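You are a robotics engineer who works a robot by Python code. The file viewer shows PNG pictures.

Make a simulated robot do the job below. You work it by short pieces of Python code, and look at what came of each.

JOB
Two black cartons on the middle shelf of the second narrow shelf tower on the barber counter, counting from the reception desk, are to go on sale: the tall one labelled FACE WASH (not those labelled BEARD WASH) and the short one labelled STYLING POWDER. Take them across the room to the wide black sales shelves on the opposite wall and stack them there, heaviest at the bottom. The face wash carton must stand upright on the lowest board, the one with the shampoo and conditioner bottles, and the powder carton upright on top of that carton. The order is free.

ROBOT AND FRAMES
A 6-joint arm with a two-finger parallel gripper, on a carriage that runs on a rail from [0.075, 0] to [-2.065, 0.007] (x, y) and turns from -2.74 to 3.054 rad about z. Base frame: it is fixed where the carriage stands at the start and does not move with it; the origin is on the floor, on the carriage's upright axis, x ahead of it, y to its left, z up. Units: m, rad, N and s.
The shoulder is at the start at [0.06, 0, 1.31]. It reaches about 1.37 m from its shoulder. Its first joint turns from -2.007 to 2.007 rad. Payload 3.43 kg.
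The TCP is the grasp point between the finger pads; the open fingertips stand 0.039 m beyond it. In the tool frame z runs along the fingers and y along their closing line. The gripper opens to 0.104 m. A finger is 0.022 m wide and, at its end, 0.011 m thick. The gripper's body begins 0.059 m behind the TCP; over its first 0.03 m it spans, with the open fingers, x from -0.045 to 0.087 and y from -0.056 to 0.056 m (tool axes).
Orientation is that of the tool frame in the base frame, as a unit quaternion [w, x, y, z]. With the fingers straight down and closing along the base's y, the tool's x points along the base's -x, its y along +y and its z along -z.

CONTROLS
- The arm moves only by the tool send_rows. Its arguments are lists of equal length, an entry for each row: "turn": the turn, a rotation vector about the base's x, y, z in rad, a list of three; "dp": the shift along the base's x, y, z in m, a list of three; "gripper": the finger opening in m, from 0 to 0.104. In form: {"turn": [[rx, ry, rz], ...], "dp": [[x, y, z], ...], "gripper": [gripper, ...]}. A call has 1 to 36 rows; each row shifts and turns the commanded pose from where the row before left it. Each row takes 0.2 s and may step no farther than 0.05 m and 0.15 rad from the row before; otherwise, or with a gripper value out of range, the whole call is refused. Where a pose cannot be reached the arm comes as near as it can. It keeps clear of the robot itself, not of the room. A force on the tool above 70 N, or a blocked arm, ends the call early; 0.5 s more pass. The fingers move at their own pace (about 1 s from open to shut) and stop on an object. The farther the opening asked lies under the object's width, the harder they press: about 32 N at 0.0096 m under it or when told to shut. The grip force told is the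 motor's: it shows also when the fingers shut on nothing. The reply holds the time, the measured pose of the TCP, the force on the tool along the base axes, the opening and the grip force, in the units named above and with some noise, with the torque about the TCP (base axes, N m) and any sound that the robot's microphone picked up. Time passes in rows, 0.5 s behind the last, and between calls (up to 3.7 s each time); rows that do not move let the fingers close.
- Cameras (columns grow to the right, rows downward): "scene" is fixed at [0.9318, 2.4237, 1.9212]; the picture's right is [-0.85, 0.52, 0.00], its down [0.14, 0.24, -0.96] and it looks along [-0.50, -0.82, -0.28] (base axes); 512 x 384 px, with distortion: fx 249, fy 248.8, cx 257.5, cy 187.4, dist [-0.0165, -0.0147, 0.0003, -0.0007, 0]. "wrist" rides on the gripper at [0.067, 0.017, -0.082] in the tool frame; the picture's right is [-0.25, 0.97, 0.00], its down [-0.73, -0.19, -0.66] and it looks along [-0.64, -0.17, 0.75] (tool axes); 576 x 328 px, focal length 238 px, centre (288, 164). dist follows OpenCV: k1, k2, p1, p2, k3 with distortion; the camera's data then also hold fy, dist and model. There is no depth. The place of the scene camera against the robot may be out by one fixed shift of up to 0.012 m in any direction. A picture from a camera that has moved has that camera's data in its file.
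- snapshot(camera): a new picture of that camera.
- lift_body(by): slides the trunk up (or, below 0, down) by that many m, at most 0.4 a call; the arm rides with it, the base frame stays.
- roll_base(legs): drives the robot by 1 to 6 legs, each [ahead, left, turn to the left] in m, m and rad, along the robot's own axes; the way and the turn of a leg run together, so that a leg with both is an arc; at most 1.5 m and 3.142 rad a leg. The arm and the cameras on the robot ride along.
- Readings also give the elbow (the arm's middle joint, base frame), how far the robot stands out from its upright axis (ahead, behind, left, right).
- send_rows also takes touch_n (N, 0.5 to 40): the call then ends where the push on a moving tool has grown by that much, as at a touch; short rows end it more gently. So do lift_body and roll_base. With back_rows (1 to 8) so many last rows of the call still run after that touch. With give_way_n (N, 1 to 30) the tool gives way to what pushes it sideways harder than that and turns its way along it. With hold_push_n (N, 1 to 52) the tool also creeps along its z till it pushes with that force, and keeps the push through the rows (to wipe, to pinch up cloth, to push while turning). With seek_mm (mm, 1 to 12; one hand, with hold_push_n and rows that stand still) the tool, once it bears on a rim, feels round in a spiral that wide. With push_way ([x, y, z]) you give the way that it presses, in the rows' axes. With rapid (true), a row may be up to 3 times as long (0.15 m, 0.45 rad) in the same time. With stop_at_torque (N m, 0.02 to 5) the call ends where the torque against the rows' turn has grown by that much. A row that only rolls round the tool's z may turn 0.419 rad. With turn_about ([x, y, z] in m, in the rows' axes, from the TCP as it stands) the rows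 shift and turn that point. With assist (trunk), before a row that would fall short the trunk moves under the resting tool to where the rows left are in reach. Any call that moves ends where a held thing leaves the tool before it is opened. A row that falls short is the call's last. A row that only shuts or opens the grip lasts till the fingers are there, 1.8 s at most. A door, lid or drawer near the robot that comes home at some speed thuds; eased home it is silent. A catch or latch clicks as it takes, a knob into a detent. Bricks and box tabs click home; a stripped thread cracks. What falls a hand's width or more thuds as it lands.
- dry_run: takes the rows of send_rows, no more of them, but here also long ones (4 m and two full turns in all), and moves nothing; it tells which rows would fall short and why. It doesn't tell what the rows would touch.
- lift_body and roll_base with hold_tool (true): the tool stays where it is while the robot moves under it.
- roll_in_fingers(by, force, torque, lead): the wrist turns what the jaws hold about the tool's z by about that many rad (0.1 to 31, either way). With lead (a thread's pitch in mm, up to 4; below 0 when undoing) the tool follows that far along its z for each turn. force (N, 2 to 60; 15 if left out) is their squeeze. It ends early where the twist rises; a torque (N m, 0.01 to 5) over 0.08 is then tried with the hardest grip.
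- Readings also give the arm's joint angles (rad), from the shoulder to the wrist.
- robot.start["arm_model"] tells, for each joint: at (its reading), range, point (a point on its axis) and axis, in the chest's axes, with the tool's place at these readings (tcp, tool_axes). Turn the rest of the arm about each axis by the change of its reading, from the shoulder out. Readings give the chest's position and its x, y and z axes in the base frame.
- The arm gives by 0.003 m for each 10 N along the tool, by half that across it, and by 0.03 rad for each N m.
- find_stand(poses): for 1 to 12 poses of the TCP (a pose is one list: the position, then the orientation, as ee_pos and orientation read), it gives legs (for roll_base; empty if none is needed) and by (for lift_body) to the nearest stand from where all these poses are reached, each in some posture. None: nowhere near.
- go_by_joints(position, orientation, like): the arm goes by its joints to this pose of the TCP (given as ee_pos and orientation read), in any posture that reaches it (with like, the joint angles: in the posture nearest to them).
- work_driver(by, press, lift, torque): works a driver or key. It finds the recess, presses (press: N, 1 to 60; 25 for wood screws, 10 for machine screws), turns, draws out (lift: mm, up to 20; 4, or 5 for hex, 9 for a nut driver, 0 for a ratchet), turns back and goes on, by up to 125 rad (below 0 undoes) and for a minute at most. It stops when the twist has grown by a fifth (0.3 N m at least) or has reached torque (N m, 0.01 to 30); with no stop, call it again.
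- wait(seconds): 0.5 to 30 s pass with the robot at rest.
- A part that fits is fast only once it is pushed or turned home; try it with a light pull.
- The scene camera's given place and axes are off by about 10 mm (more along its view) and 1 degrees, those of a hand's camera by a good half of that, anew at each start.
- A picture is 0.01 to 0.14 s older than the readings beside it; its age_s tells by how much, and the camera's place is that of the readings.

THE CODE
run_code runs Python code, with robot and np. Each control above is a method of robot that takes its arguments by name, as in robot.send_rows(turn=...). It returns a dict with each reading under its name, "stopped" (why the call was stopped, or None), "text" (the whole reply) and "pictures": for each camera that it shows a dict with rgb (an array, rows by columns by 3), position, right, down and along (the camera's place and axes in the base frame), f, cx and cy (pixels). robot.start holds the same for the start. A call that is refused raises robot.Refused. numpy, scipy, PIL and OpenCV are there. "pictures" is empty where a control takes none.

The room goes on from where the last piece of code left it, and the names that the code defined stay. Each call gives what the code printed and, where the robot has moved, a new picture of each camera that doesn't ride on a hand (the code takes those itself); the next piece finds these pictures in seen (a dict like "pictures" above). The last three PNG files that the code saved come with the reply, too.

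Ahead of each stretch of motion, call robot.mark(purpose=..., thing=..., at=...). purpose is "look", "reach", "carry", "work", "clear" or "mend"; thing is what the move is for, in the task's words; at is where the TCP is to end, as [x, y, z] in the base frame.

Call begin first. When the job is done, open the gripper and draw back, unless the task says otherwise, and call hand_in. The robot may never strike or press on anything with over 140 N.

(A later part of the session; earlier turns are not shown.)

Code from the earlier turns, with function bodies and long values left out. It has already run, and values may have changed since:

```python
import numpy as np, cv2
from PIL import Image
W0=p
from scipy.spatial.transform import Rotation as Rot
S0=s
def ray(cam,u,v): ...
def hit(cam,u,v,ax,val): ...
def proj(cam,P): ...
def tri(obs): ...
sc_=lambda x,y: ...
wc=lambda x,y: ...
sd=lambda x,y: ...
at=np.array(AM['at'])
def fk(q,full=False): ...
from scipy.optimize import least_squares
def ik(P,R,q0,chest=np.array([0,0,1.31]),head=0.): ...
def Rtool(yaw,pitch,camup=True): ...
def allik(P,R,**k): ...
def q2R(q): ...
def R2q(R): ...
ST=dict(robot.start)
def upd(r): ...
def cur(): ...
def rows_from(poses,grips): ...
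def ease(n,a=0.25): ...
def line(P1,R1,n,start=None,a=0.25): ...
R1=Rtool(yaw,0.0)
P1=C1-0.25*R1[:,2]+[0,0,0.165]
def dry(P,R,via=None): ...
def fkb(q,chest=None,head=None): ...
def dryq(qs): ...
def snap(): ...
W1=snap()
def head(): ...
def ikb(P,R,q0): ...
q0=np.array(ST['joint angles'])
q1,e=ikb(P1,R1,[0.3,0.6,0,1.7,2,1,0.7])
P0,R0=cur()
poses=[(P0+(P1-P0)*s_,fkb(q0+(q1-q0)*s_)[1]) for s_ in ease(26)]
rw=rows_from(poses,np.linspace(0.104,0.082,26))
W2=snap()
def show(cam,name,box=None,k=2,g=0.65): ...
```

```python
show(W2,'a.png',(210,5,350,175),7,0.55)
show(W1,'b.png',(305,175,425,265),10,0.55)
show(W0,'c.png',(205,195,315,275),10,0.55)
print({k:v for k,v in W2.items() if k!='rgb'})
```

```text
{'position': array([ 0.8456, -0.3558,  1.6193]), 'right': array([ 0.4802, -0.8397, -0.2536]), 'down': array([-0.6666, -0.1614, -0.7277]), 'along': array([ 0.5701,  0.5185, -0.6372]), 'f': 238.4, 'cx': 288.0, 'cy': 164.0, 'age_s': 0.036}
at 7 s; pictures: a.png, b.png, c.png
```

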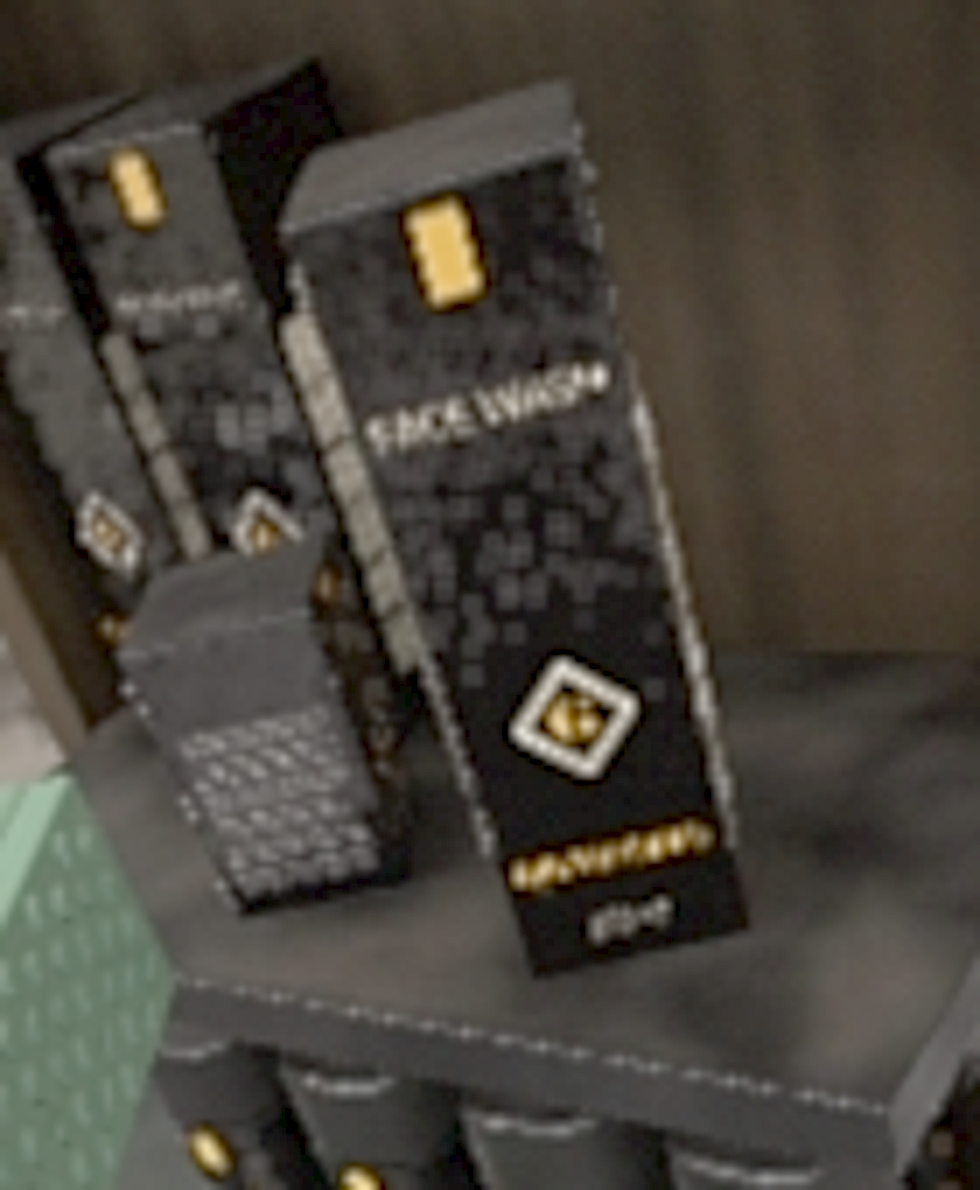

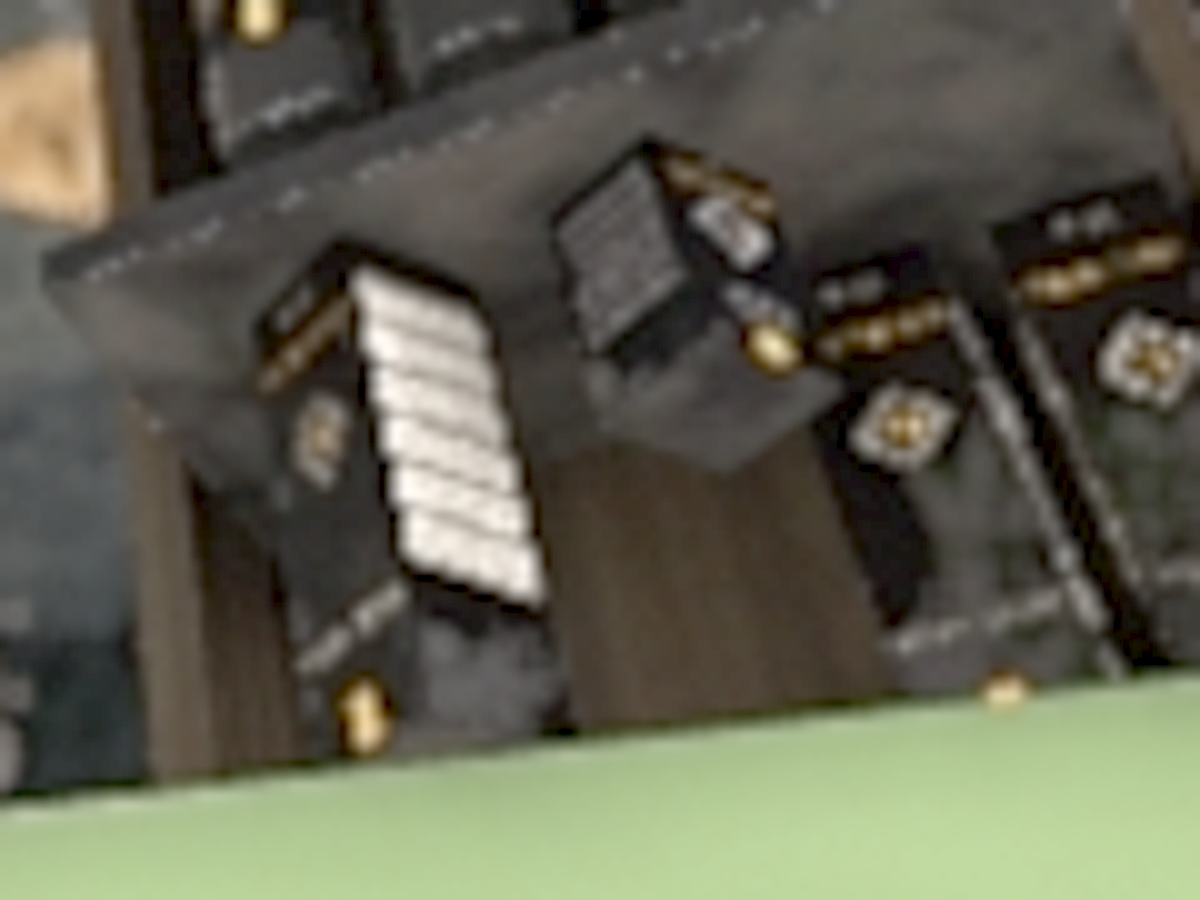

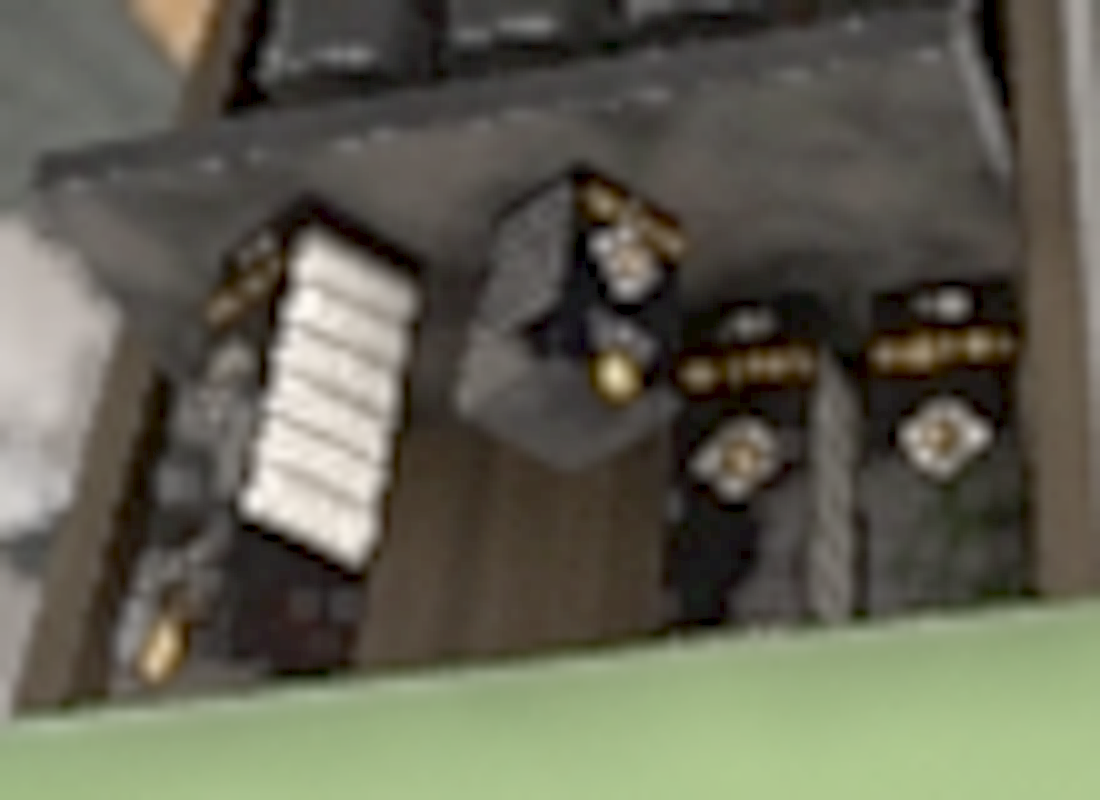

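```python
def corr(cam,m):
    Rc=np.stack([cam['right'],cam['down'],cam['along']],1)
    c=dict(cam);c['position']=np.array(cam['position'])+Rc@m[:3]
    Rn=Rc@Rot.from_rotvec(m[3:6]).as_matrix()
    c['right'],c['down'],c['along']=Rn.T
    return c
def corner(b,z0,n):
    cx,cy,yw,w,d,h=b
    a=(-1 if n[0]=='F' else 1)*d/2;l=(1 if n[1]=='L' else -1)*w/2
    return np.array([cx+a*np.cos(yw)-l*np.sin(yw),cy+a*np.sin(yw)+l*np.cos(yw),z0+(h if n[2]=='T' else 0)])
def px(o,k): return lambda x,y:np.array([o[0]+x/k,o[1]+y/k])
A=px((210,5),7);B=px((305,175),10);C=px((205,195),10)
OBS=[(W2,'t','FLB',A(533,978)),(W2,'t','FRB',A(750,926)),(W2,'t','FLT',A(283,232)),(W2,'t','FRT',A(582,150)),(W2,'t','BRT',A(570,78)),(W2,'t','BLT',A(310,153)),
(W2,'p','FLB',A(240,915)),(W2,'p','FRB',A(410,878)),(W2,'p','FLT',A(120,657)),(W2,'p','FRT',A(308,612)),(W2,'p','BRT',A(325,535)),(W2,'p','BLT',A(160,572)),(W2,'s','',A(890,1112)),
(W1,'t','FLB',B(338,240)),(W1,'t','FRB',B(252,325)),(W1,'t','BLB',B(475,290)),(W1,'p','FLB',B(648,137)),(W1,'p','FRB',B(552,217)),(W1,'p','BLB',B(772,190)),(W1,'p','BRT',B(725,472)),(W1,'p','BLT',B(843,385)),(W1,'p','FRT',B(600,425)),(W1,'s','',B(50,285)),
(W0,'t','FLB',C(310,197)),(W0,'t','BLB',C(425,262)),(W0,'t','FRB',C(222,268)),(W0,'p','FLB',C(580,163)),(W0,'p','FRB',C(495,220)),(W0,'p','BLB',C(685,222)),(W0,'p','BRT',C(572,472)),(W0,'p','FRT',C(455,410)),(W0,'s','',C(35,188))]
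def fit(OBS):
    def f(x):
        m=x[:6];z0=x[6];t=x[7:13];p=x[13:19];sc=x[19:21]
        r=[m[:3]/0.004,m[3:]/0.008]
        for cam,o,n,uv in OBS:
            P=np.r_[sc,z0] if o=='s' else corner(t if o=='t' else p,z0,n)
            r.append((proj(corr(cam,m),P)[0]-uv)/0.7)
        return np.concatenate(r)
    s=least_squares(f,np.r_[np.zeros(6),1.385,1.124,-0.175,0.5,.05,.05,.17,1.126,-0.079,.6,.044,.044,.08,1.06,-0.246])
    sd_=np.sqrt(np.diag(np.linalg.inv(s.jac.T@s.jac)))
    x=s.x
    print('mount',x[:6],sd_[:6]);print('z0',x[6],sd_[6]);print('tall',x[7:13],sd_[7:13]);print('powder',x[13:19],sd_[13:19]);print('shelf corner',x[19:]);print('rms',np.sqrt(np.mean(s.fun[6:]**2))*0.7, np.abs(s.fun[6:]).max()*0.7)
    return x
X=fit(OBS)
show(W2,'a.png',(160,60,460,290),4,0.8)
```

```text
mount [-0.0037 -0.0019 -0.001  -0.0112 -0.0123 -0.0063] [0.003  0.0025 0.003  0.0044 0.0044 0.0029]
z0 1.416298796419373 0.004085359600451505
tall [ 1.0929 -0.1668  0.5441  0.047   0.0483  0.1488] [0.0055 0.0018 0.0145 0.0009 0.0018 0.002 ]
powder [ 1.094  -0.0785  0.5132  0.0424  0.0427  0.0691] [0.0053 0.0021 0.017  0.0009 0.0012 0.0011]
shelf corner [ 1.04   -0.2461]
rms 0.48895251092026154 1.3508834568321504
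at 7 s; pictures: a.png
```

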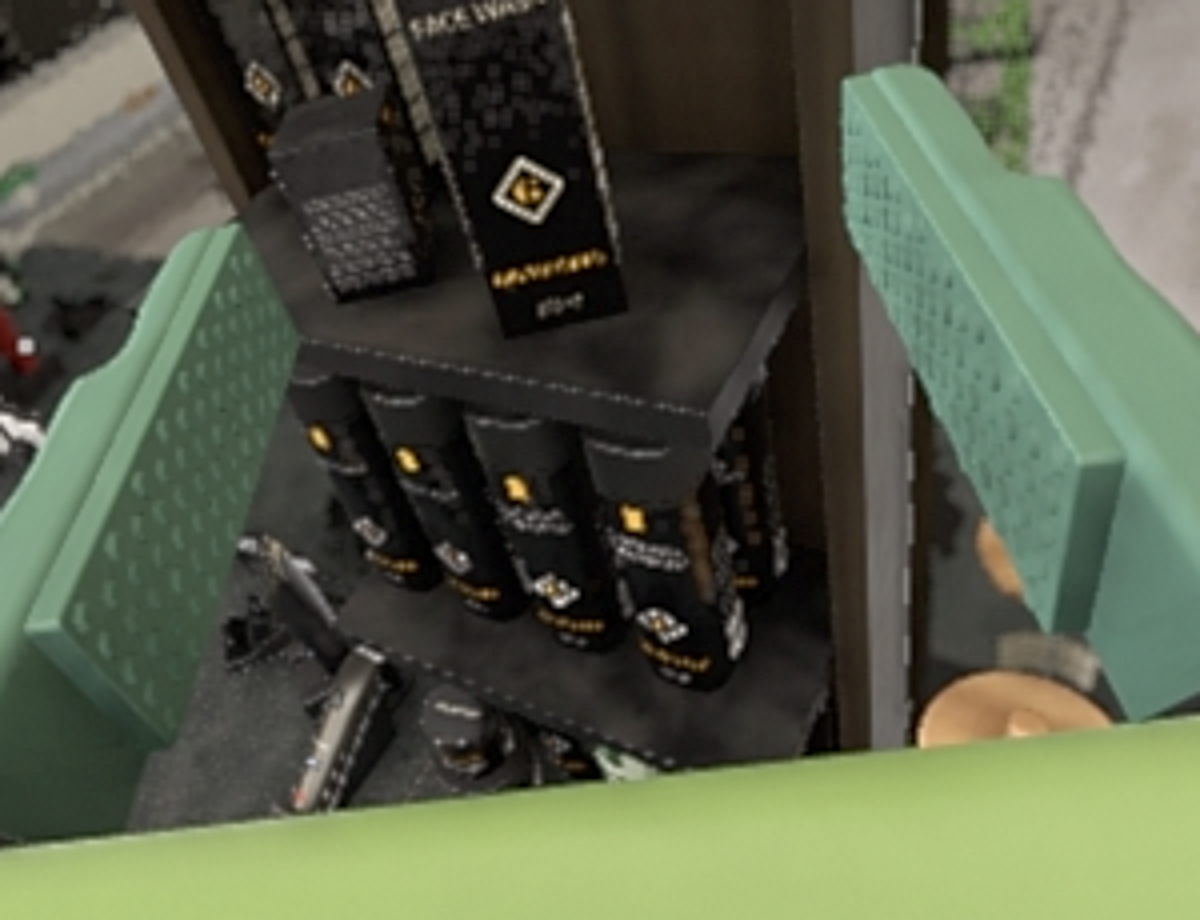

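```python
Pt2,Rt2=cur()
A2=px((160,60),4)
PAD=[(+1,+1,'r',A2(1082,462)),(+1,-1,'r',A2(1048,632)),(+1,+1,'t',A2(843,80)),(+1,-1,'t',A2(843,222)),(-1,+1,'r',A2(62,628)),(-1,-1,'r',A2(168,745)),(-1,+1,'t',A2(240,225)),(-1,-1,'t',A2(300,335))]
# nominal camera in tool frame
Rc=np.stack([W2['right'],W2['down'],W2['along']],1)
camT=dict(position=Rt2.T@(W2['position']-Pt2),f=238.4,cx=288.,cy=164.)
camT['right'],camT['down'],camT['along']=(Rt2.T@Rc).T
print(camT)
def fit(OBS,pad=True):
    def f(x):
        m=x[:6];z0=x[6];t=x[7:13];p=x[13:19];sc=x[19:21];hw,zr,zt,dy=x[21:25]
        r=[m[:3]/0.004,m[3:]/0.008,[(hw-0.011)/0.002,(zr+0.015)/0.02,(zt-0.038)/0.002,dy/0.001]]
        for cam,o,n,uv in OBS:
            P=np.r_[sc,z0] if o=='s' else corner(t if o=='t' else p,z0,n)
            r.append((proj(corr(cam,m),P)[0]-uv)/0.7)
        if pad:
          for sy,sx,e,uv in PAD:
            r.append((proj(corr(camT,m),[sx*hw,sy*(0.0817/2+dy),zr if e=='r' else zt])[0]-uv)/1.5)
        return np.concatenate(r)
    s=least_squares(f,np.r_[np.zeros(6),1.41,1.1,-0.17,0.5,.05,.05,.15,1.1,-0.079,.6,.044,.044,.07,1.04,-0.246,0.011,-0.015,0.038,0])
    sd_=np.sqrt(np.diag(np.linalg.inv(s.jac.T@s.jac)))
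    x=s.x
    print('mount',x[:6],sd_[:6]);print('z0',x[6],sd_[6]);print('tall',x[7:13],sd_[7:13]);print('powder',x[13:19],sd_[13:19]);print('shelf corner, pad',x[19:]);print('rms',np.sqrt(np.mean(s.fun[10:]**2)), s.fun[-16:])
    return x
X=fit(OBS)
for n,q in dict(mid=(555,615),upTop=(530,402),upBot=(530,428),low=(592,800)).items(): print(n,hit(S0,*sd(*q),1,0.06))
```

```text
{'position': array([ 0.0674,  0.0161, -0.083 ]), 'f': 238.4, 'cx': 288.0, 'cy': 164.0, 'right': array([-0.2529,  0.9675, -0.0006]), 'down': array([-0.7296, -0.1912, -0.6565]), 'along': array([-0.6353, -0.1656,  0.7543])}
mount [-0.0009 -0.001   0.0022 -0.0094 -0.0126 -0.0076] [0.0005 0.0013 0.0019 0.0024 0.0037 0.0025]
z0 1.4119098655193916 0.002275651874292065
tall [ 1.0977 -0.1659  0.5457  0.0474  0.0486  0.1499] [0.003  0.0016 0.0143 0.0008 0.0018 0.0016]
powder [ 1.0986 -0.0772  0.5142  0.0426  0.0428  0.0697] [0.003  0.0018 0.0169 0.0008 0.0012 0.001 ]
shelf corner, pad [ 1.0446 -0.2459  0.0103 -0.0312  0.0379  0.0006]
rms 0.6744021644517502 [-0.5685  0.3331  0.1307 -0.2598 -0.0761 -0.069   0.756  -0.4409 -0.2989
  0.0507  0.9153  0.2855 -0.0295 -0.262  -0.384   0.2343]
mid [1.0727 0.06   1.4103]
upTop [1.0574 0.06   1.6977]
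upBot [1.0625 0.06   1.6639]
low [1.0699 0.06   1.1401]
at 7 s; pictures: none, as the robot has not moved
```

```python
R1=Rtool(0.54,0.0)
G1=np.array([X[7],X[8],X[6]+0.115])
robot.mark(purpose='reach',thing='FACE WASH carton',at=G1.tolist())
rw=rows_from(line(G1-0.10*R1[:,2],R1,8),np.linspace(0.082,0.076,8))
upd(robot.send_rows(**rw))
W3=snap()
def overlay(cam,name,boxes,box=None,k=3,g=0.6,m=None):
    im=Image.fromarray(cam['rgb'])
    if box is None: box=(0,0,im.width,im.height)
    im=im.crop(box);im=im.resize((im.width*k,im.height*k),Image.BICUBIC)
    a=((np.asarray(im)/255.)**g*255).astype(np.uint8).copy()
    c=corr(cam,X[:6] if m is None else m)
    for b,z0 in boxes:
        for n in('FLB','FRB','BLB','BRB','FLT','FRT','BLT','BRT'):
            uv=(proj(c,corner(b,z0,n))[0]-box[:2])*k
            cv2.circle(a,(int(uv[0]),int(uv[1])),3,(255,0,0),-1)
    Image.fromarray(a).save(name)
overlay(W3,'a.png',[(X[7:13],X[6]),(X[13:19],X[6])],(130,0,430,290),4)
```

```text
rows 8 max step 0.0203 0.0029
t: 9.4
ee_pos: [1.0097, -0.2153, 1.5256]
orientation: [-0.189, 0.683, 0.189, 0.68]
ft_force: [0.7, -0.2, 0.0]
wrist_torque: [-0.03, 0.0, -0.02]
gripper_width: 0.0762
grip_force: 0.1
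joint angles: [0.082, 0.679, 0.0, 1.672, 2.058, 1.124, 0.679]
elbow: [0.4912, -0.1904, 1.8182]
joints allow a turn about the tool's z of: [2.269, -3.665]
trunk travel left (down, up): [-0.925, 0.065]
robot x, y, heading: [0.001, 0.0008, -0.303]
stands out: [1.089, 2.234, 0.398, 0.801]
chest position: [-0.0002, 0.0002, 1.3098]
chest axes: [[0.9551, -0.2963, -0.0001], [0.2963, 0.9551, 0.0], [0.0001, 0.0, 1.0]]
at 9 s; pictures: scene, a.png
```

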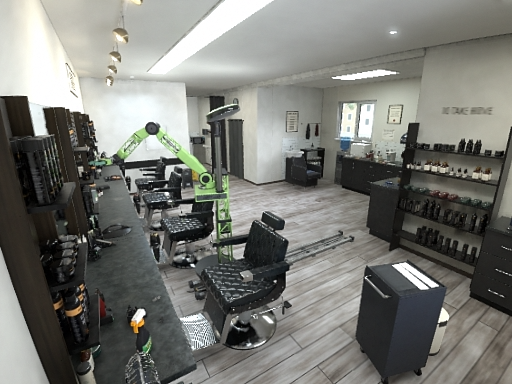

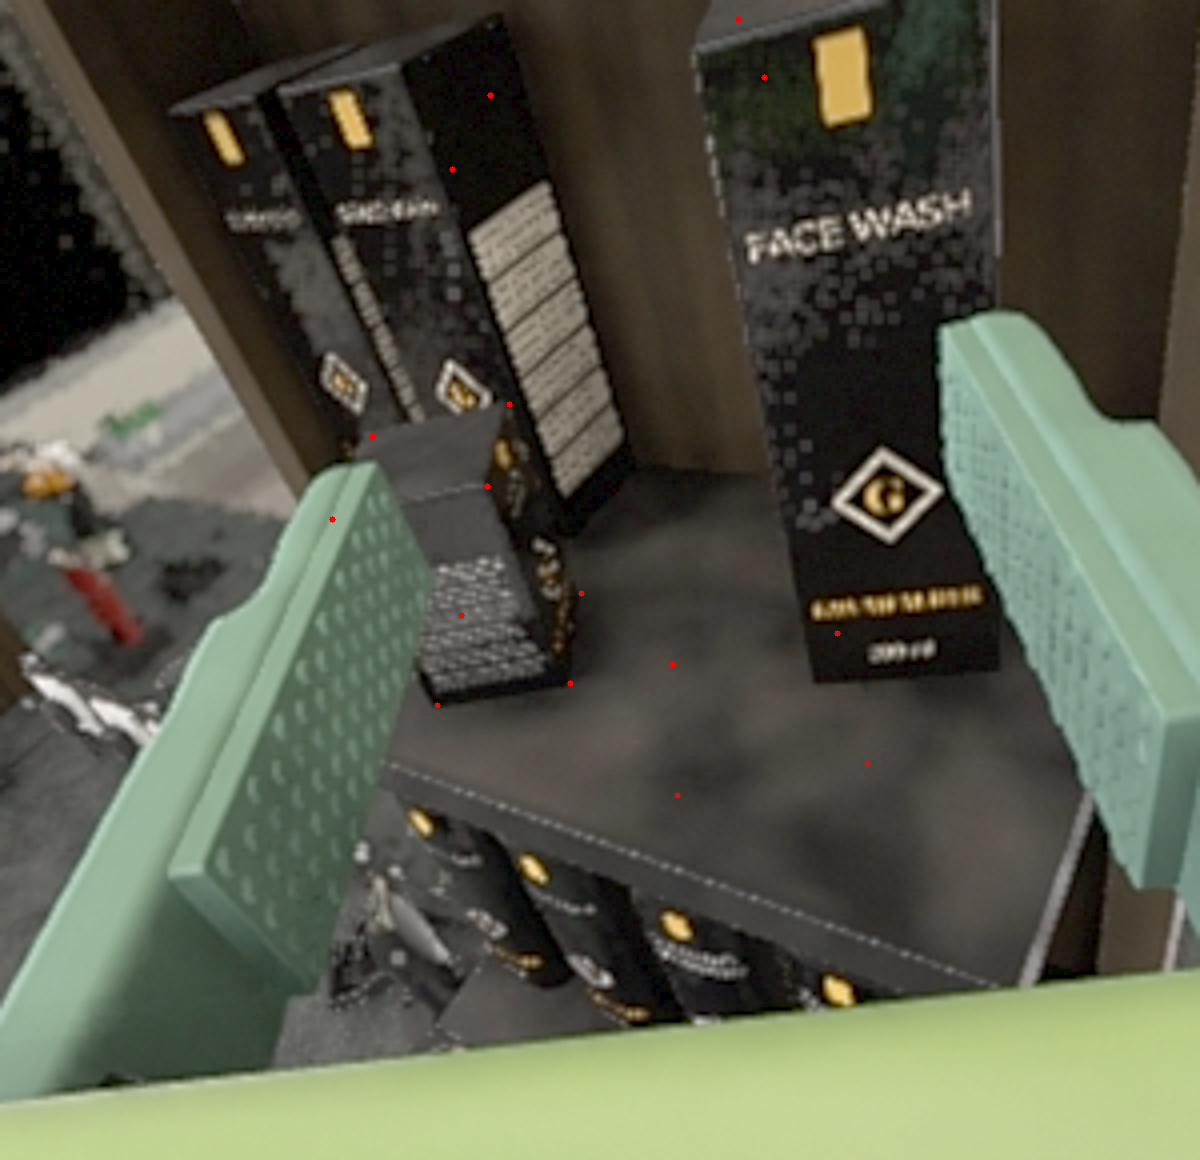

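```python
W3b=snap()
print(np.abs(W3b['rgb'].astype(float)-W3['rgb']).mean())
c=corr(W3b,X[:6])
D=px((130,0),4)
a=hit(c,*D(813,683),2,X[6]);b=hit(c,*D(1000,669),2,X[6]);print(a,b,np.linalg.norm(a-b),np.degrees(np.arctan2((a-b)[1],(a-b)[0]))-90)
show(W3b,'a.png',(270,0,440,200),6,0.55)
show(W3b,'b.png',None,2,0.6)
```

```text
2.7061190859304425
[ 1.1109 -0.1749  1.4119] [ 1.1291 -0.2185  1.4119] 0.047186802997240394 22.632557420910643
at 9 s; pictures: a.png, b.png
```

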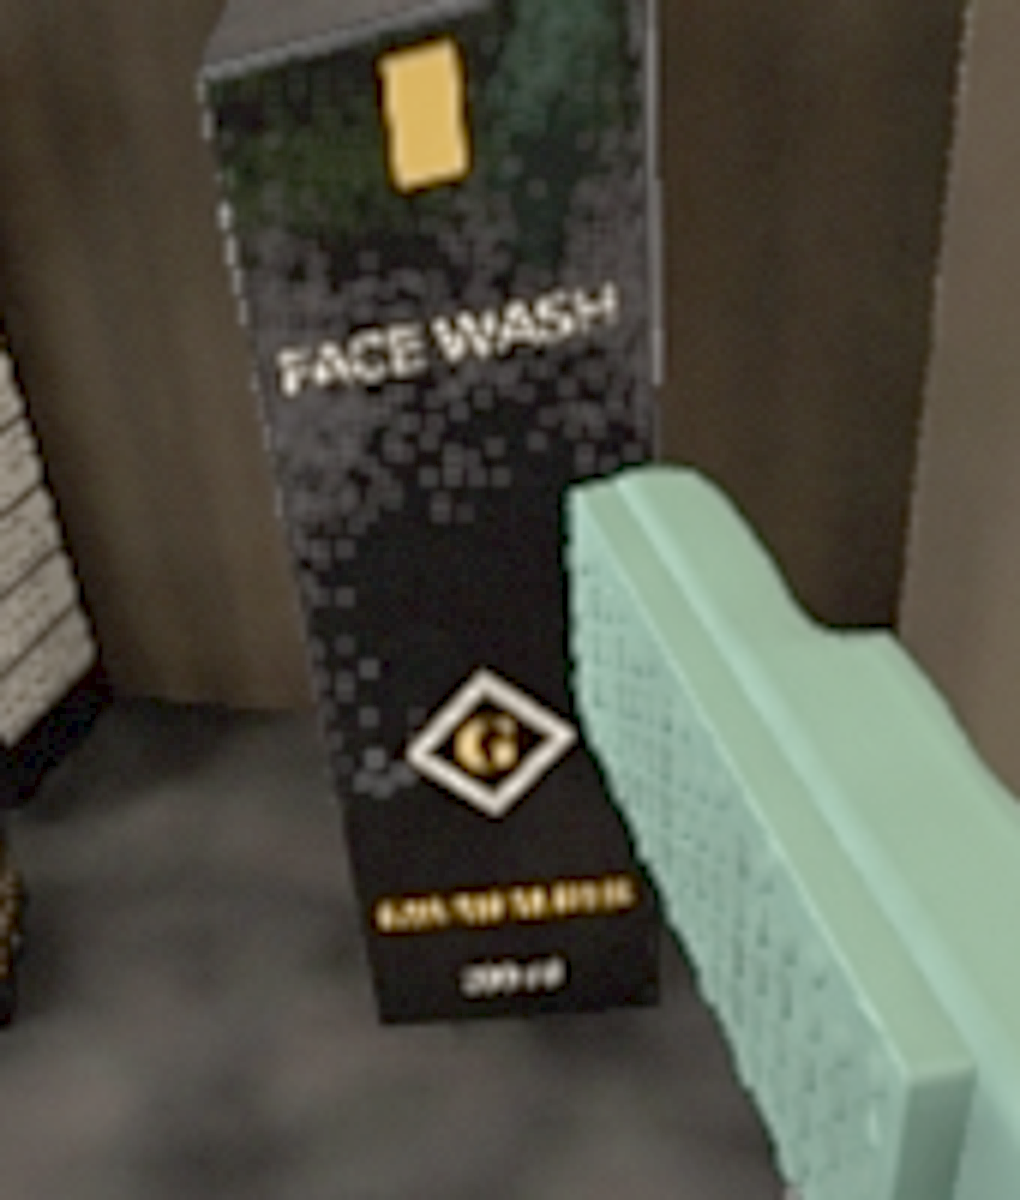

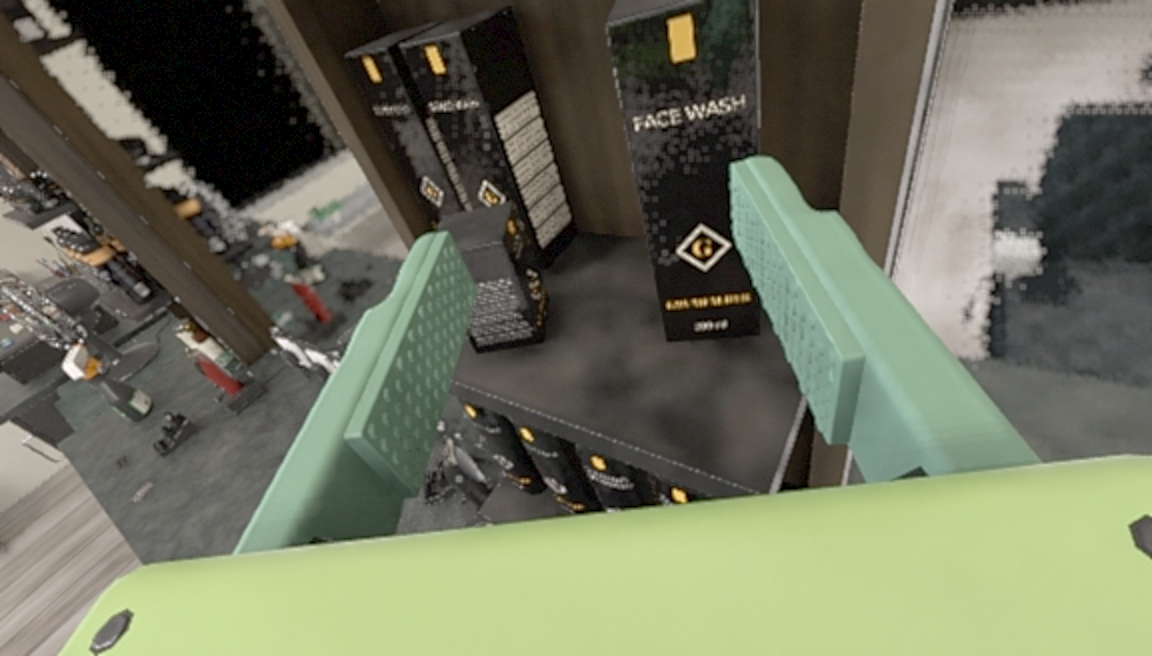

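```python
E=px((270,0),6)
def fitbox(obs,b0,z0,free=(0,1,2)):
    def f(x):
        b=np.array(b0,float);b[list(free)]=x
        return np.concatenate([proj(corr(cam,X[:6]),corner(b,z0,n))[0]-uv for cam,n,uv in obs])
    s=least_squares(f,np.array(b0)[list(free)]);b=np.array(b0,float);b[list(free)]=s.x
    print(b,s.fun.round(1));return b
T2=fitbox([(W3b,'FLB',E(380,1024)),(W3b,'FRB',E(660,1003)),(W3b,'FLT',E(202,78))],X[7:13],X[6])
c2=corr(W2,X[:6]);c3=corr(W3b,X[:6])
print('post corner on shelf (W2)',hit(c2,*A2(803,252),2,X[6]),'back corner',hit(c2,*A2(797,156),2,X[6]))
for uv in((865,5),(840,200),(812,410)): print('post inner front edge on y=-0.246',hit(c3,uv[0]/2,uv[1]/2,1,-0.246))
for uv in((712,20),(735,400)): print('W2',hit(c2,uv[0]/2,uv[1]/2,1,-0.246))
print('back wall',hit(c3,*D(640,468),2,X[6]),hit(c3,*D(765,473),2,X[6]))
ct=corr(camT,X[:6])
for uv in((775,158),(805,205),(835,212),(905,295),(1040,462)): print('finger outer',hit(ct,uv[0]/2,uv[1]/2,0,0.0105))
for n,uv in(('beard FRB',D(575,535)),('beard BRB',D(637,465))): print(n,hit(c3,*uv,2,X[6]))
```

```text
[ 1.1428 -0.1875  0.3895  0.0474  0.0486  0.1499] [ 0.1 -0.2  0.3 -0.1 -0.2  0.3]
post corner on shelf (W2) [ 1.1335 -0.2482  1.4119] back corner [ 1.2    -0.2241  1.4119]
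post inner front edge on y=-0.246 [ 1.1503 -0.246   1.5472]
post inner front edge on y=-0.246 [ 1.1433 -0.246   1.4815]
post inner front edge on y=-0.246 [ 1.1267 -0.246   1.3646]
W2 [ 1.1502 -0.246   1.5527]
W2 [ 1.1459 -0.246   1.2168]
back wall [ 1.1983 -0.0654  1.4119] [ 1.2026 -0.1163  1.4119]
finger outer [0.0105 0.0486 0.0341]
finger outer [0.0105 0.0477 0.0103]
finger outer [0.0105 0.0517 0.0054]
finger outer [ 0.0105  0.052  -0.0214]
finger outer [ 0.0105  0.0518 -0.051 ]
beard FRB [ 1.1553 -0.0635  1.4119]
beard BRB [ 1.2    -0.0629  1.4119]
at 9 s; pictures: none, as the robot has not moved
```

```python
R1=Rtool(0.38,0.0)
G1=np.array([T2[0],T2[1],X[6]+0.115])-0.014*R1[:,2]
robot.mark(purpose='reach',thing='FACE WASH carton',at=G1.tolist())
rw=rows_from(line(G1-0.068*R1[:,2],R1,5),np.linspace(0.072,0.064,5))
upd(robot.send_rows(**rw))
W4=snap()
overlay(W4,'a.png',[(T2,X[6]),(X[13:19],X[6])],(130,0,470,290),4)
print(G1)
```

```text
rows 5 max step 0.0137 0.0386
t: 11.5
ee_pos: [1.068, -0.2193, 1.5267]
orientation: [-0.133, 0.693, 0.134, 0.696]
ft_force: [0.1, 0.2, 0.5]
wrist_torque: [0.04, 0.02, -0.02]
gripper_width: 0.0642
grip_force: 0.1
joint angles: [0.033, 0.714, 0.0, 1.595, 2.236, 0.981, 0.62]
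elbow: [0.515, -0.1771, 1.8002]
joints allow a turn about the tool's z of: [2.269, -3.491]
trunk travel left (down, up): [-0.925, 0.065]
robot x, y, heading: [0.001, 0.0008, -0.303]
stands out: [1.137, 2.234, 0.398, 0.801]
chest position: [-0.0003, 0.0004, 1.3098]
chest axes: [[0.9551, -0.2962, 0.0], [0.2962, 0.9551, -0.0001], [0.0, 0.0001, 1.0]]
[ 1.1298 -0.1927  1.5269]
at 11 s; pictures: scene, a.png
```

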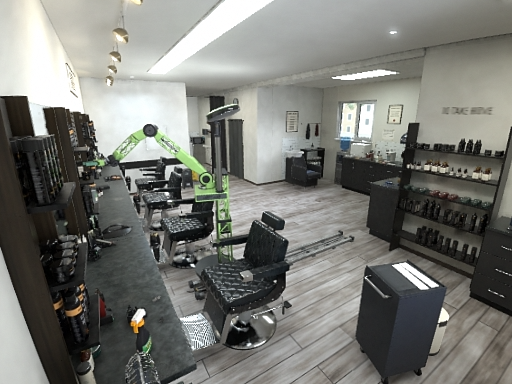

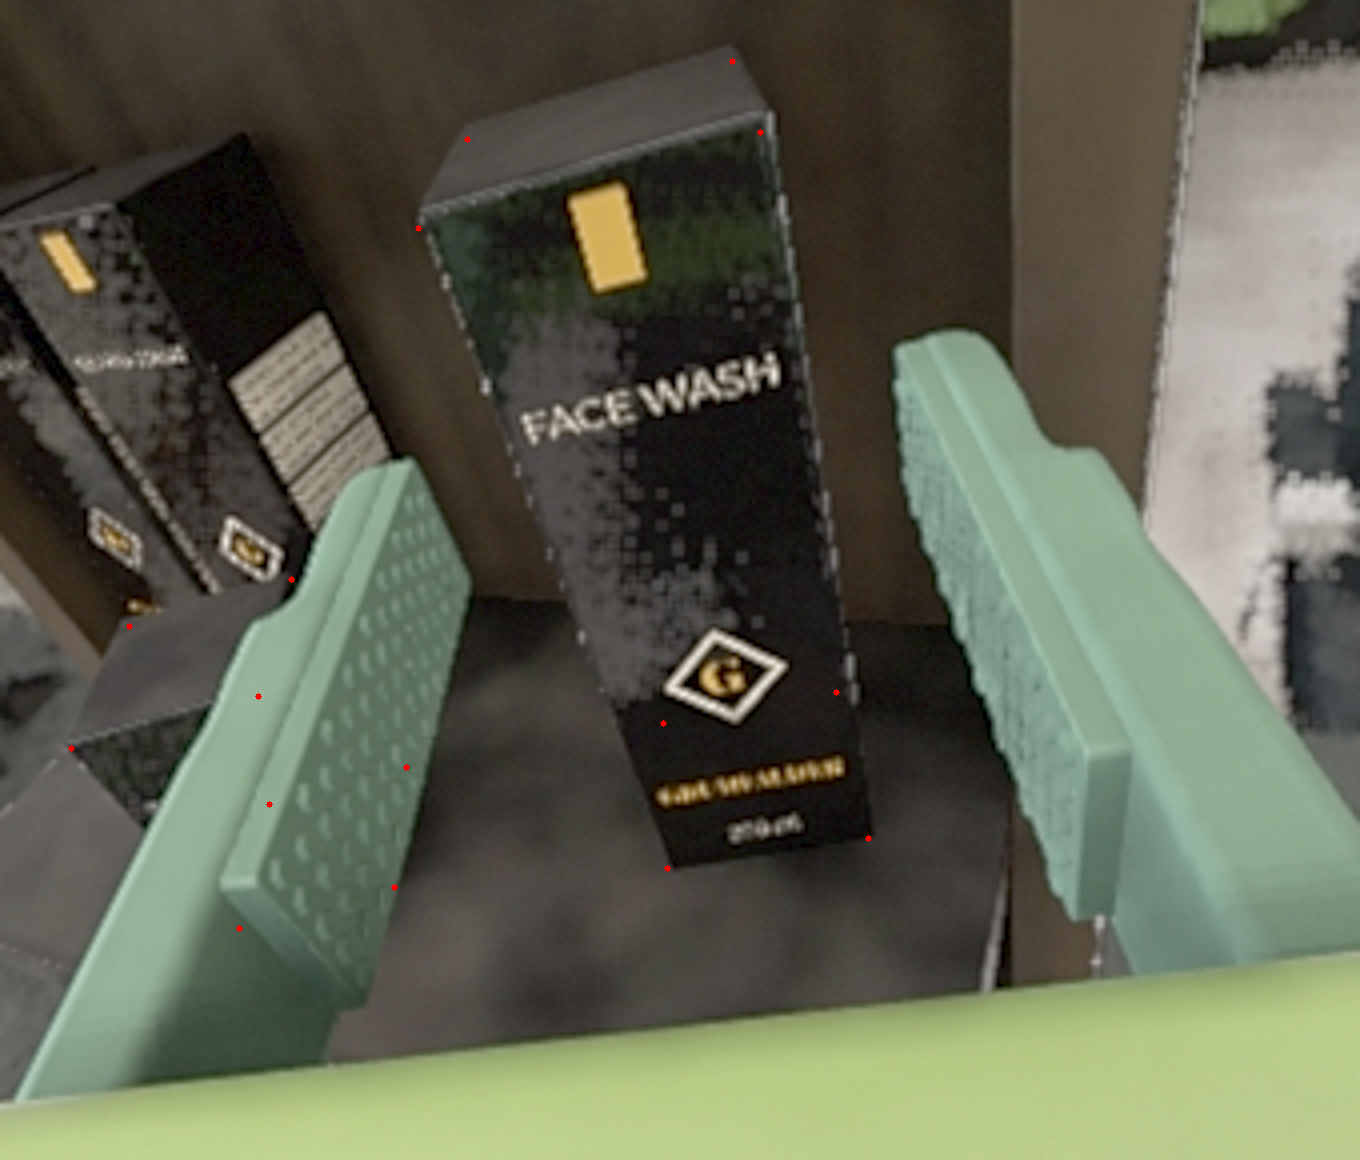

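```python
OBS+= [(W3b,'u','FLB',E(380,1024)),(W3b,'u','FRB',E(660,1003)),(W3b,'u','FLT',E(202,78)),
(W3,'p','FLB',D(437,706)),(W3,'p','FRB',D(571,684)),(W3,'p','FRT',D(487,485)),(W3,'p','BRT',D(510,402)),
(W4,'u','FLB',D(671,869)),(W4,'u','FRB',D(873,839)),(W4,'u','FLT',D(418,212)),(W4,'u','FRT',D(772,111)),(W4,'u','BRT',D(736,44)),(W4,'u','BLT',D(468,126)),(W4,'p','FRT',D(70,746)),(W4,'p','BRT',D(291,576))]
def fit2(OBS):
    def f(x):
        m=x[:6];z0=x[6];t=x[7:13];p=x[13:19];sc=x[19:21];hw,zr,zt,dy=x[21:25];u=np.r_[x[25:28],t[3:]]
        r=[m[:3]/0.004,m[3:]/0.008,[(hw-0.011)/0.002,(zr+0.015)/0.02,(zt-0.038)/0.002,dy/0.001]]
        for cam,o,n,uv in OBS:
            P=np.r_[sc,z0] if o=='s' else corner(dict(t=t,p=p,u=u)[o],z0,n)
            r.append((proj(corr(cam,m),P)[0]-uv)/(1.2 if cam is W4 else 0.8))
        for sy,sx,e,uv in PAD:
            r.append((proj(corr(camT,m),[sx*hw,sy*(0.0817/2+dy),zr if e=='r' else zt])[0]-uv)/1.5)
        return np.concatenate(r)
    s=least_squares(f,np.r_[X[:25],T2[:3]]);x=s.x
    print('mount',x[:6]);print('z0',x[6]);print('tall',x[25:28],x[10:13]);print('powder',x[13:19]);print('rms',np.sqrt(np.mean(s.fun[10:]**2)))
    return x
X=fit2(OBS)
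T2=np.r_[X[25:28],X[10:13]]
G1=np.array([T2[0],T2[1],X[6]+0.115])-0.014*R1[:,2]
print(G1)
robot.mark(purpose='reach',thing='FACE WASH carton',at=G1.tolist())
r=upd(robot.send_rows(**rows_from(line(G1,R1,6),0.064),touch_n=5))
W5=snap();show(W5,'a.png')
```

```text
mount [ 0.0007  0.0013  0.0065 -0.0074 -0.0269 -0.0107]
z0 1.418249098331492
tall [ 1.1365 -0.1893  0.3826] [0.0457 0.049  0.1427]
powder [ 1.0873 -0.084   0.4157  0.0387  0.0428  0.0693]
rms 3.3348883153022464
[ 1.1235 -0.1945  1.5332]
rows 6 max step 0.0122 0.0009
t: 14.4
ee_pos: [1.1229, -0.1942, 1.534]
orientation: [-0.133, 0.693, 0.134, 0.696]
ft_force: [0.7, -0.5, 1.0]
wrist_torque: [0.01, -0.02, 0.02]
gripper_width: 0.0642
grip_force: 0.1
joint angles: [-0.012, 0.763, 0.0, 1.464, 2.232, 0.902, 0.674]
elbow: [0.5442, -0.1624, 1.7787]
joints allow a turn about the tool's z of: [2.269, -3.665]
trunk travel left (down, up): [-0.925, 0.065]
robot x, y, heading: [0.001, 0.0008, -0.303]
stands out: [1.182, 2.234, 0.398, 0.801]
chest position: [-0.0002, 0.0002, 1.3098]
chest axes: [[0.9551, -0.2963, -0.0001], [0.2963, 0.9551, 0.0], [0.0001, -0.0001, 1.0]]
at 14 s; pictures: scene, a.png
```

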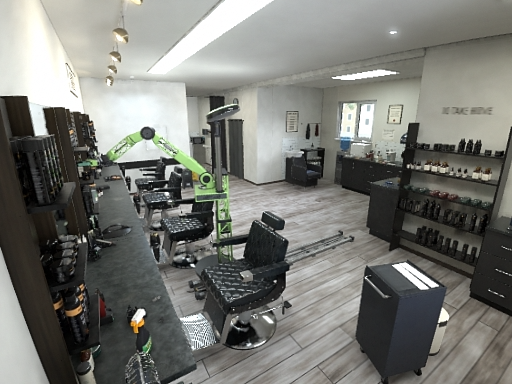

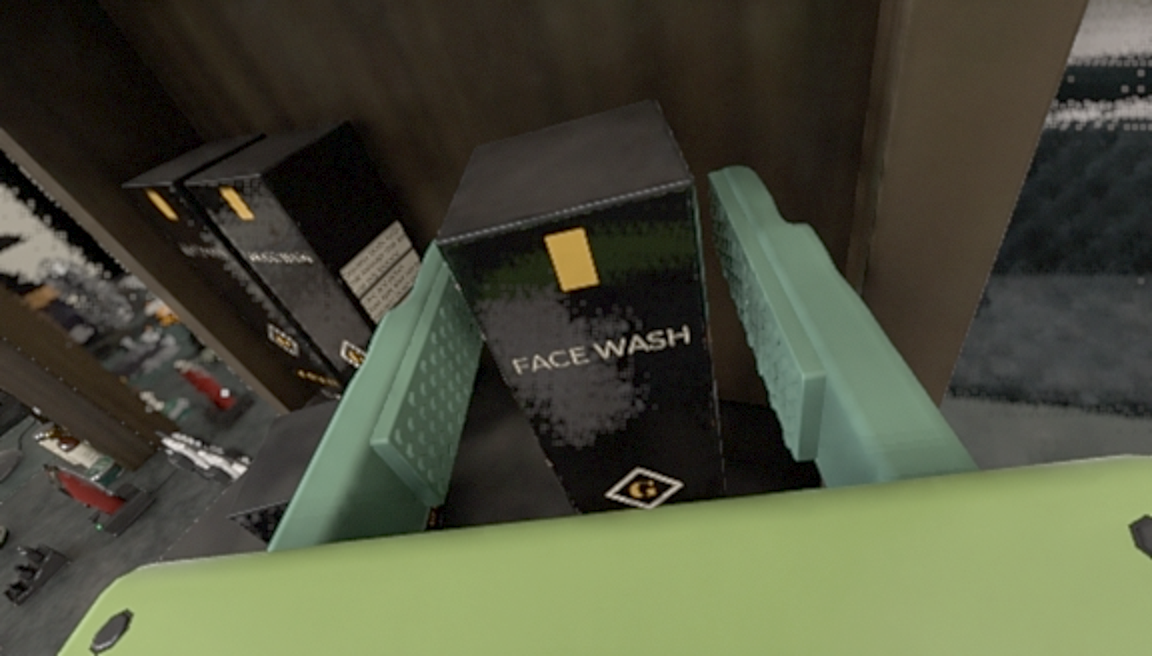

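```python
OBS=[(c,o,('FLT' if (c is W4 and o=='p' and n=='FRT') else n),uv) for c,o,n,uv in OBS]
F=px((0,0),2)
OBS+=[(W5,'u','FLT',F(438,242)),(W5,'u','FRT',F(695,177)),(W5,'u','BRT',F(656,99)),(W5,'u','BLT',F(476,146))]
X=fit2(OBS)
T2=np.r_[X[25:28],X[10:13]]
P,R=cur()
print('carton base centre in tool',R.T@(np.r_[T2[:2],X[6]]-P))
```

```text
mount [-0.0011  0.0005  0.0008 -0.0061 -0.0113 -0.0084]
z0 1.4108567908041347
tall [ 1.1432 -0.1883  0.4022] [0.0481 0.0488 0.1519]
powder [ 1.099  -0.0763  0.5155  0.043   0.0434  0.0706]
rms 0.7168123982245124
carton base centre in tool [-0.1232  0.0018  0.0205]
at 14 s; pictures: none, as the robot has not moved
```

```python
P,R=cur()
Rg=Rtool(0.395,0.0)
G1=np.array([T2[0],T2[1],P[2]-0.001])-0.018*Rg[:,2]
robot.mark(purpose='reach',thing='FACE WASH carton',at=G1.tolist())
r=upd(robot.send_rows(**rows_from(line(G1,Rg,2)+[(G1,Rg)]*3,[0.058,0.052,0.040,0.040,0.040])))
P,R=cur();GRIP1=(P.copy(),R.copy())
OFF1=R.T@(np.r_[T2[:2],X[6]]-P);print('base centre in tool',OFF1)
W6=snap();show(W6,'a.png')
if 0.042<ST['gripper_width']<0.051 and ST['grip_force']>10:
    up=np.array([0,0,0.013])
    Pout=G1+up-0.16*Rg[:,2]
    robot.mark(purpose='carry',thing='FACE WASH carton',at=Pout.tolist())
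    ps=[(G1+up*0.35,Rg),(G1+up*0.8-0.002*Rg[:,2],Rg)]
    ps+=line(Pout,Rg,9,start=(G1+up-0.004*Rg[:,2],Rg))
    r=upd(robot.send_rows(**rows_from(ps,0.040)))
    W7=snap();show(W7,'b.png')
```

```text
rows 5 max step 0.002 0.0079
t: 16.0
ee_pos: [1.1259, -0.1949, 1.5334]
orientation: [-0.139, 0.693, 0.138, 0.693]
ft_force: [0.2, 1.0, -0.2]
mean force: [0.0, 0.89, -0.19]
wrist_torque: [0.0, 0.04, 0.0]
gripper_width: 0.048
grip_force: 25.9
joint angles: [-0.01, 0.768, 0.0, 1.45, 2.208, 0.906, 0.698]
elbow: [0.5491, -0.163, 1.7731]
joints allow a turn about the tool's z of: [2.269, -3.665]
trunk travel left (down, up): [-0.925, 0.065]
robot x, y, heading: [0.001, 0.0008, -0.303]
stands out: [1.177, 2.234, 0.398, 0.801]
chest position: [-0.0003, 0.0003, 1.3098]
chest axes: [[0.9551, -0.2963, 0.0], [0.2963, 0.9551, 0.0], [0.0, 0.0, 1.0]]
base centre in tool [-0.1225  0.0008  0.0184]
rows 11 max step 0.021 0.0015
t: 18.7
ee_pos: [0.9787, -0.2573, 1.5455]
orientation: [-0.139, 0.694, 0.138, 0.693]
ft_force: [0.5, 0.2, -2.3]
wrist_torque: [-0.01, 0.03, 0.02]
gripper_width: 0.048
grip_force: 25.6
joint angles: [0.119, 0.62, 0.0, 1.754, 2.168, 1.073, 0.614]
elbow: [0.4579, -0.1963, 1.8432]
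joints allow a turn about the tool's z of: [2.269, -3.491]
trunk travel left (down, up): [-0.925, 0.065]
robot x, y, heading: [0.001, 0.0008, -0.303]
stands out: [1.056, 2.234, 0.398, 0.801]
chest position: [-0.0001, 0.0001, 1.3098]
chest axes: [[0.9551, -0.2963, -0.0002], [0.2963, 0.9551, 0.0001], [0.0001, -0.0001, 1.0]]
at 19 s; pictures: scene, a.png, b.png
```

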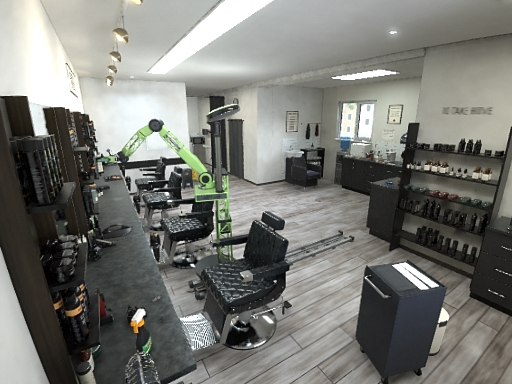

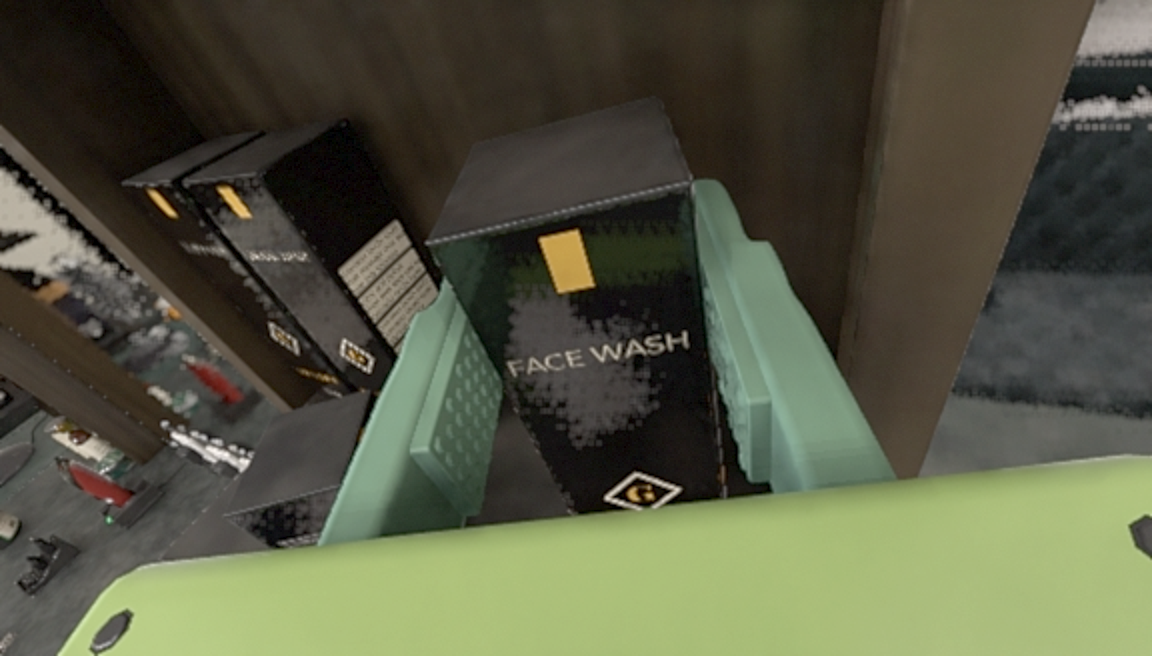

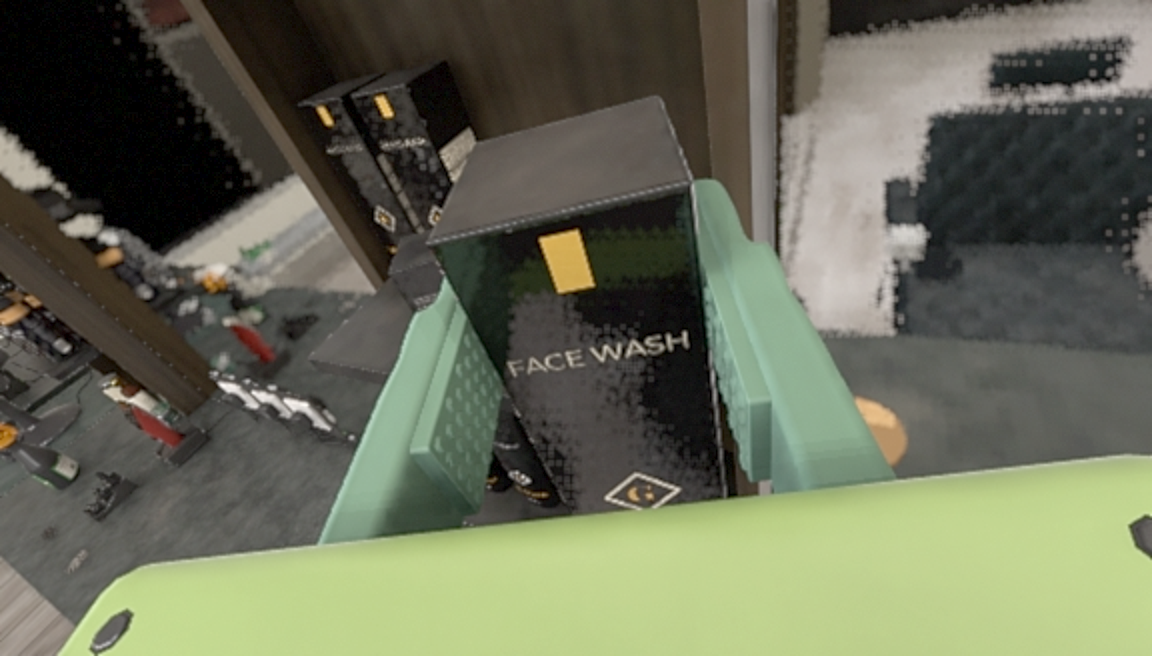

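```python
S1=seen['scene']
def ovs(cam,P,name,box,k=8,g=0.8):
    im=Image.fromarray(cam['rgb']).crop(box);im=im.resize((im.width*k,im.height*k),Image.BICUBIC)
    a=((np.asarray(im)/255.)**g*255).astype(np.uint8).copy()
    for uv in proj(cam,np.array(P)):
        w=(uv-box[:2])*k;cv2.circle(a,(int(w[0]),int(w[1])),4,(255,0,0),-1)
    Image.fromarray(a).save(name)
p_,r_,J=fk(at,True);J0=J+[0,0,1.31];P0s=np.r_[J0[[1,3,5]],[p_+[0,0,1.31-0.039]]]
ovs(S0,P0s,'a.png',(125,85,255,215))
p_,r_,J=fk(np.array(ST['joint angles']),True);Rc=np.array(ST['chest axes']).T
P1s=J[[1,3,5]]@Rc.T+ST['chest position']
ovs(S1,P1s,'b.png',(90,100,230,210))
ovs(S0,[[-2.296,0.007,0],[-2.065,0.007,0],[0,0,0],[0.075,0,0],[-1,0.0035,0],[-1.5,0.005,0]],'c.png',(170,210,380,310),6)
print(proj(S0,P0s),proj(S1,P1s))
```

```text
[[208.0838 177.1509]
 [197.2347 108.0795]
 [149.1895 107.1545]
 [152.6064 138.5183]] [[207.738  176.7992]
 [158.9696 124.6978]
 [125.3124 156.0719]]
at 19 s; pictures: a.png, b.png, c.png
```

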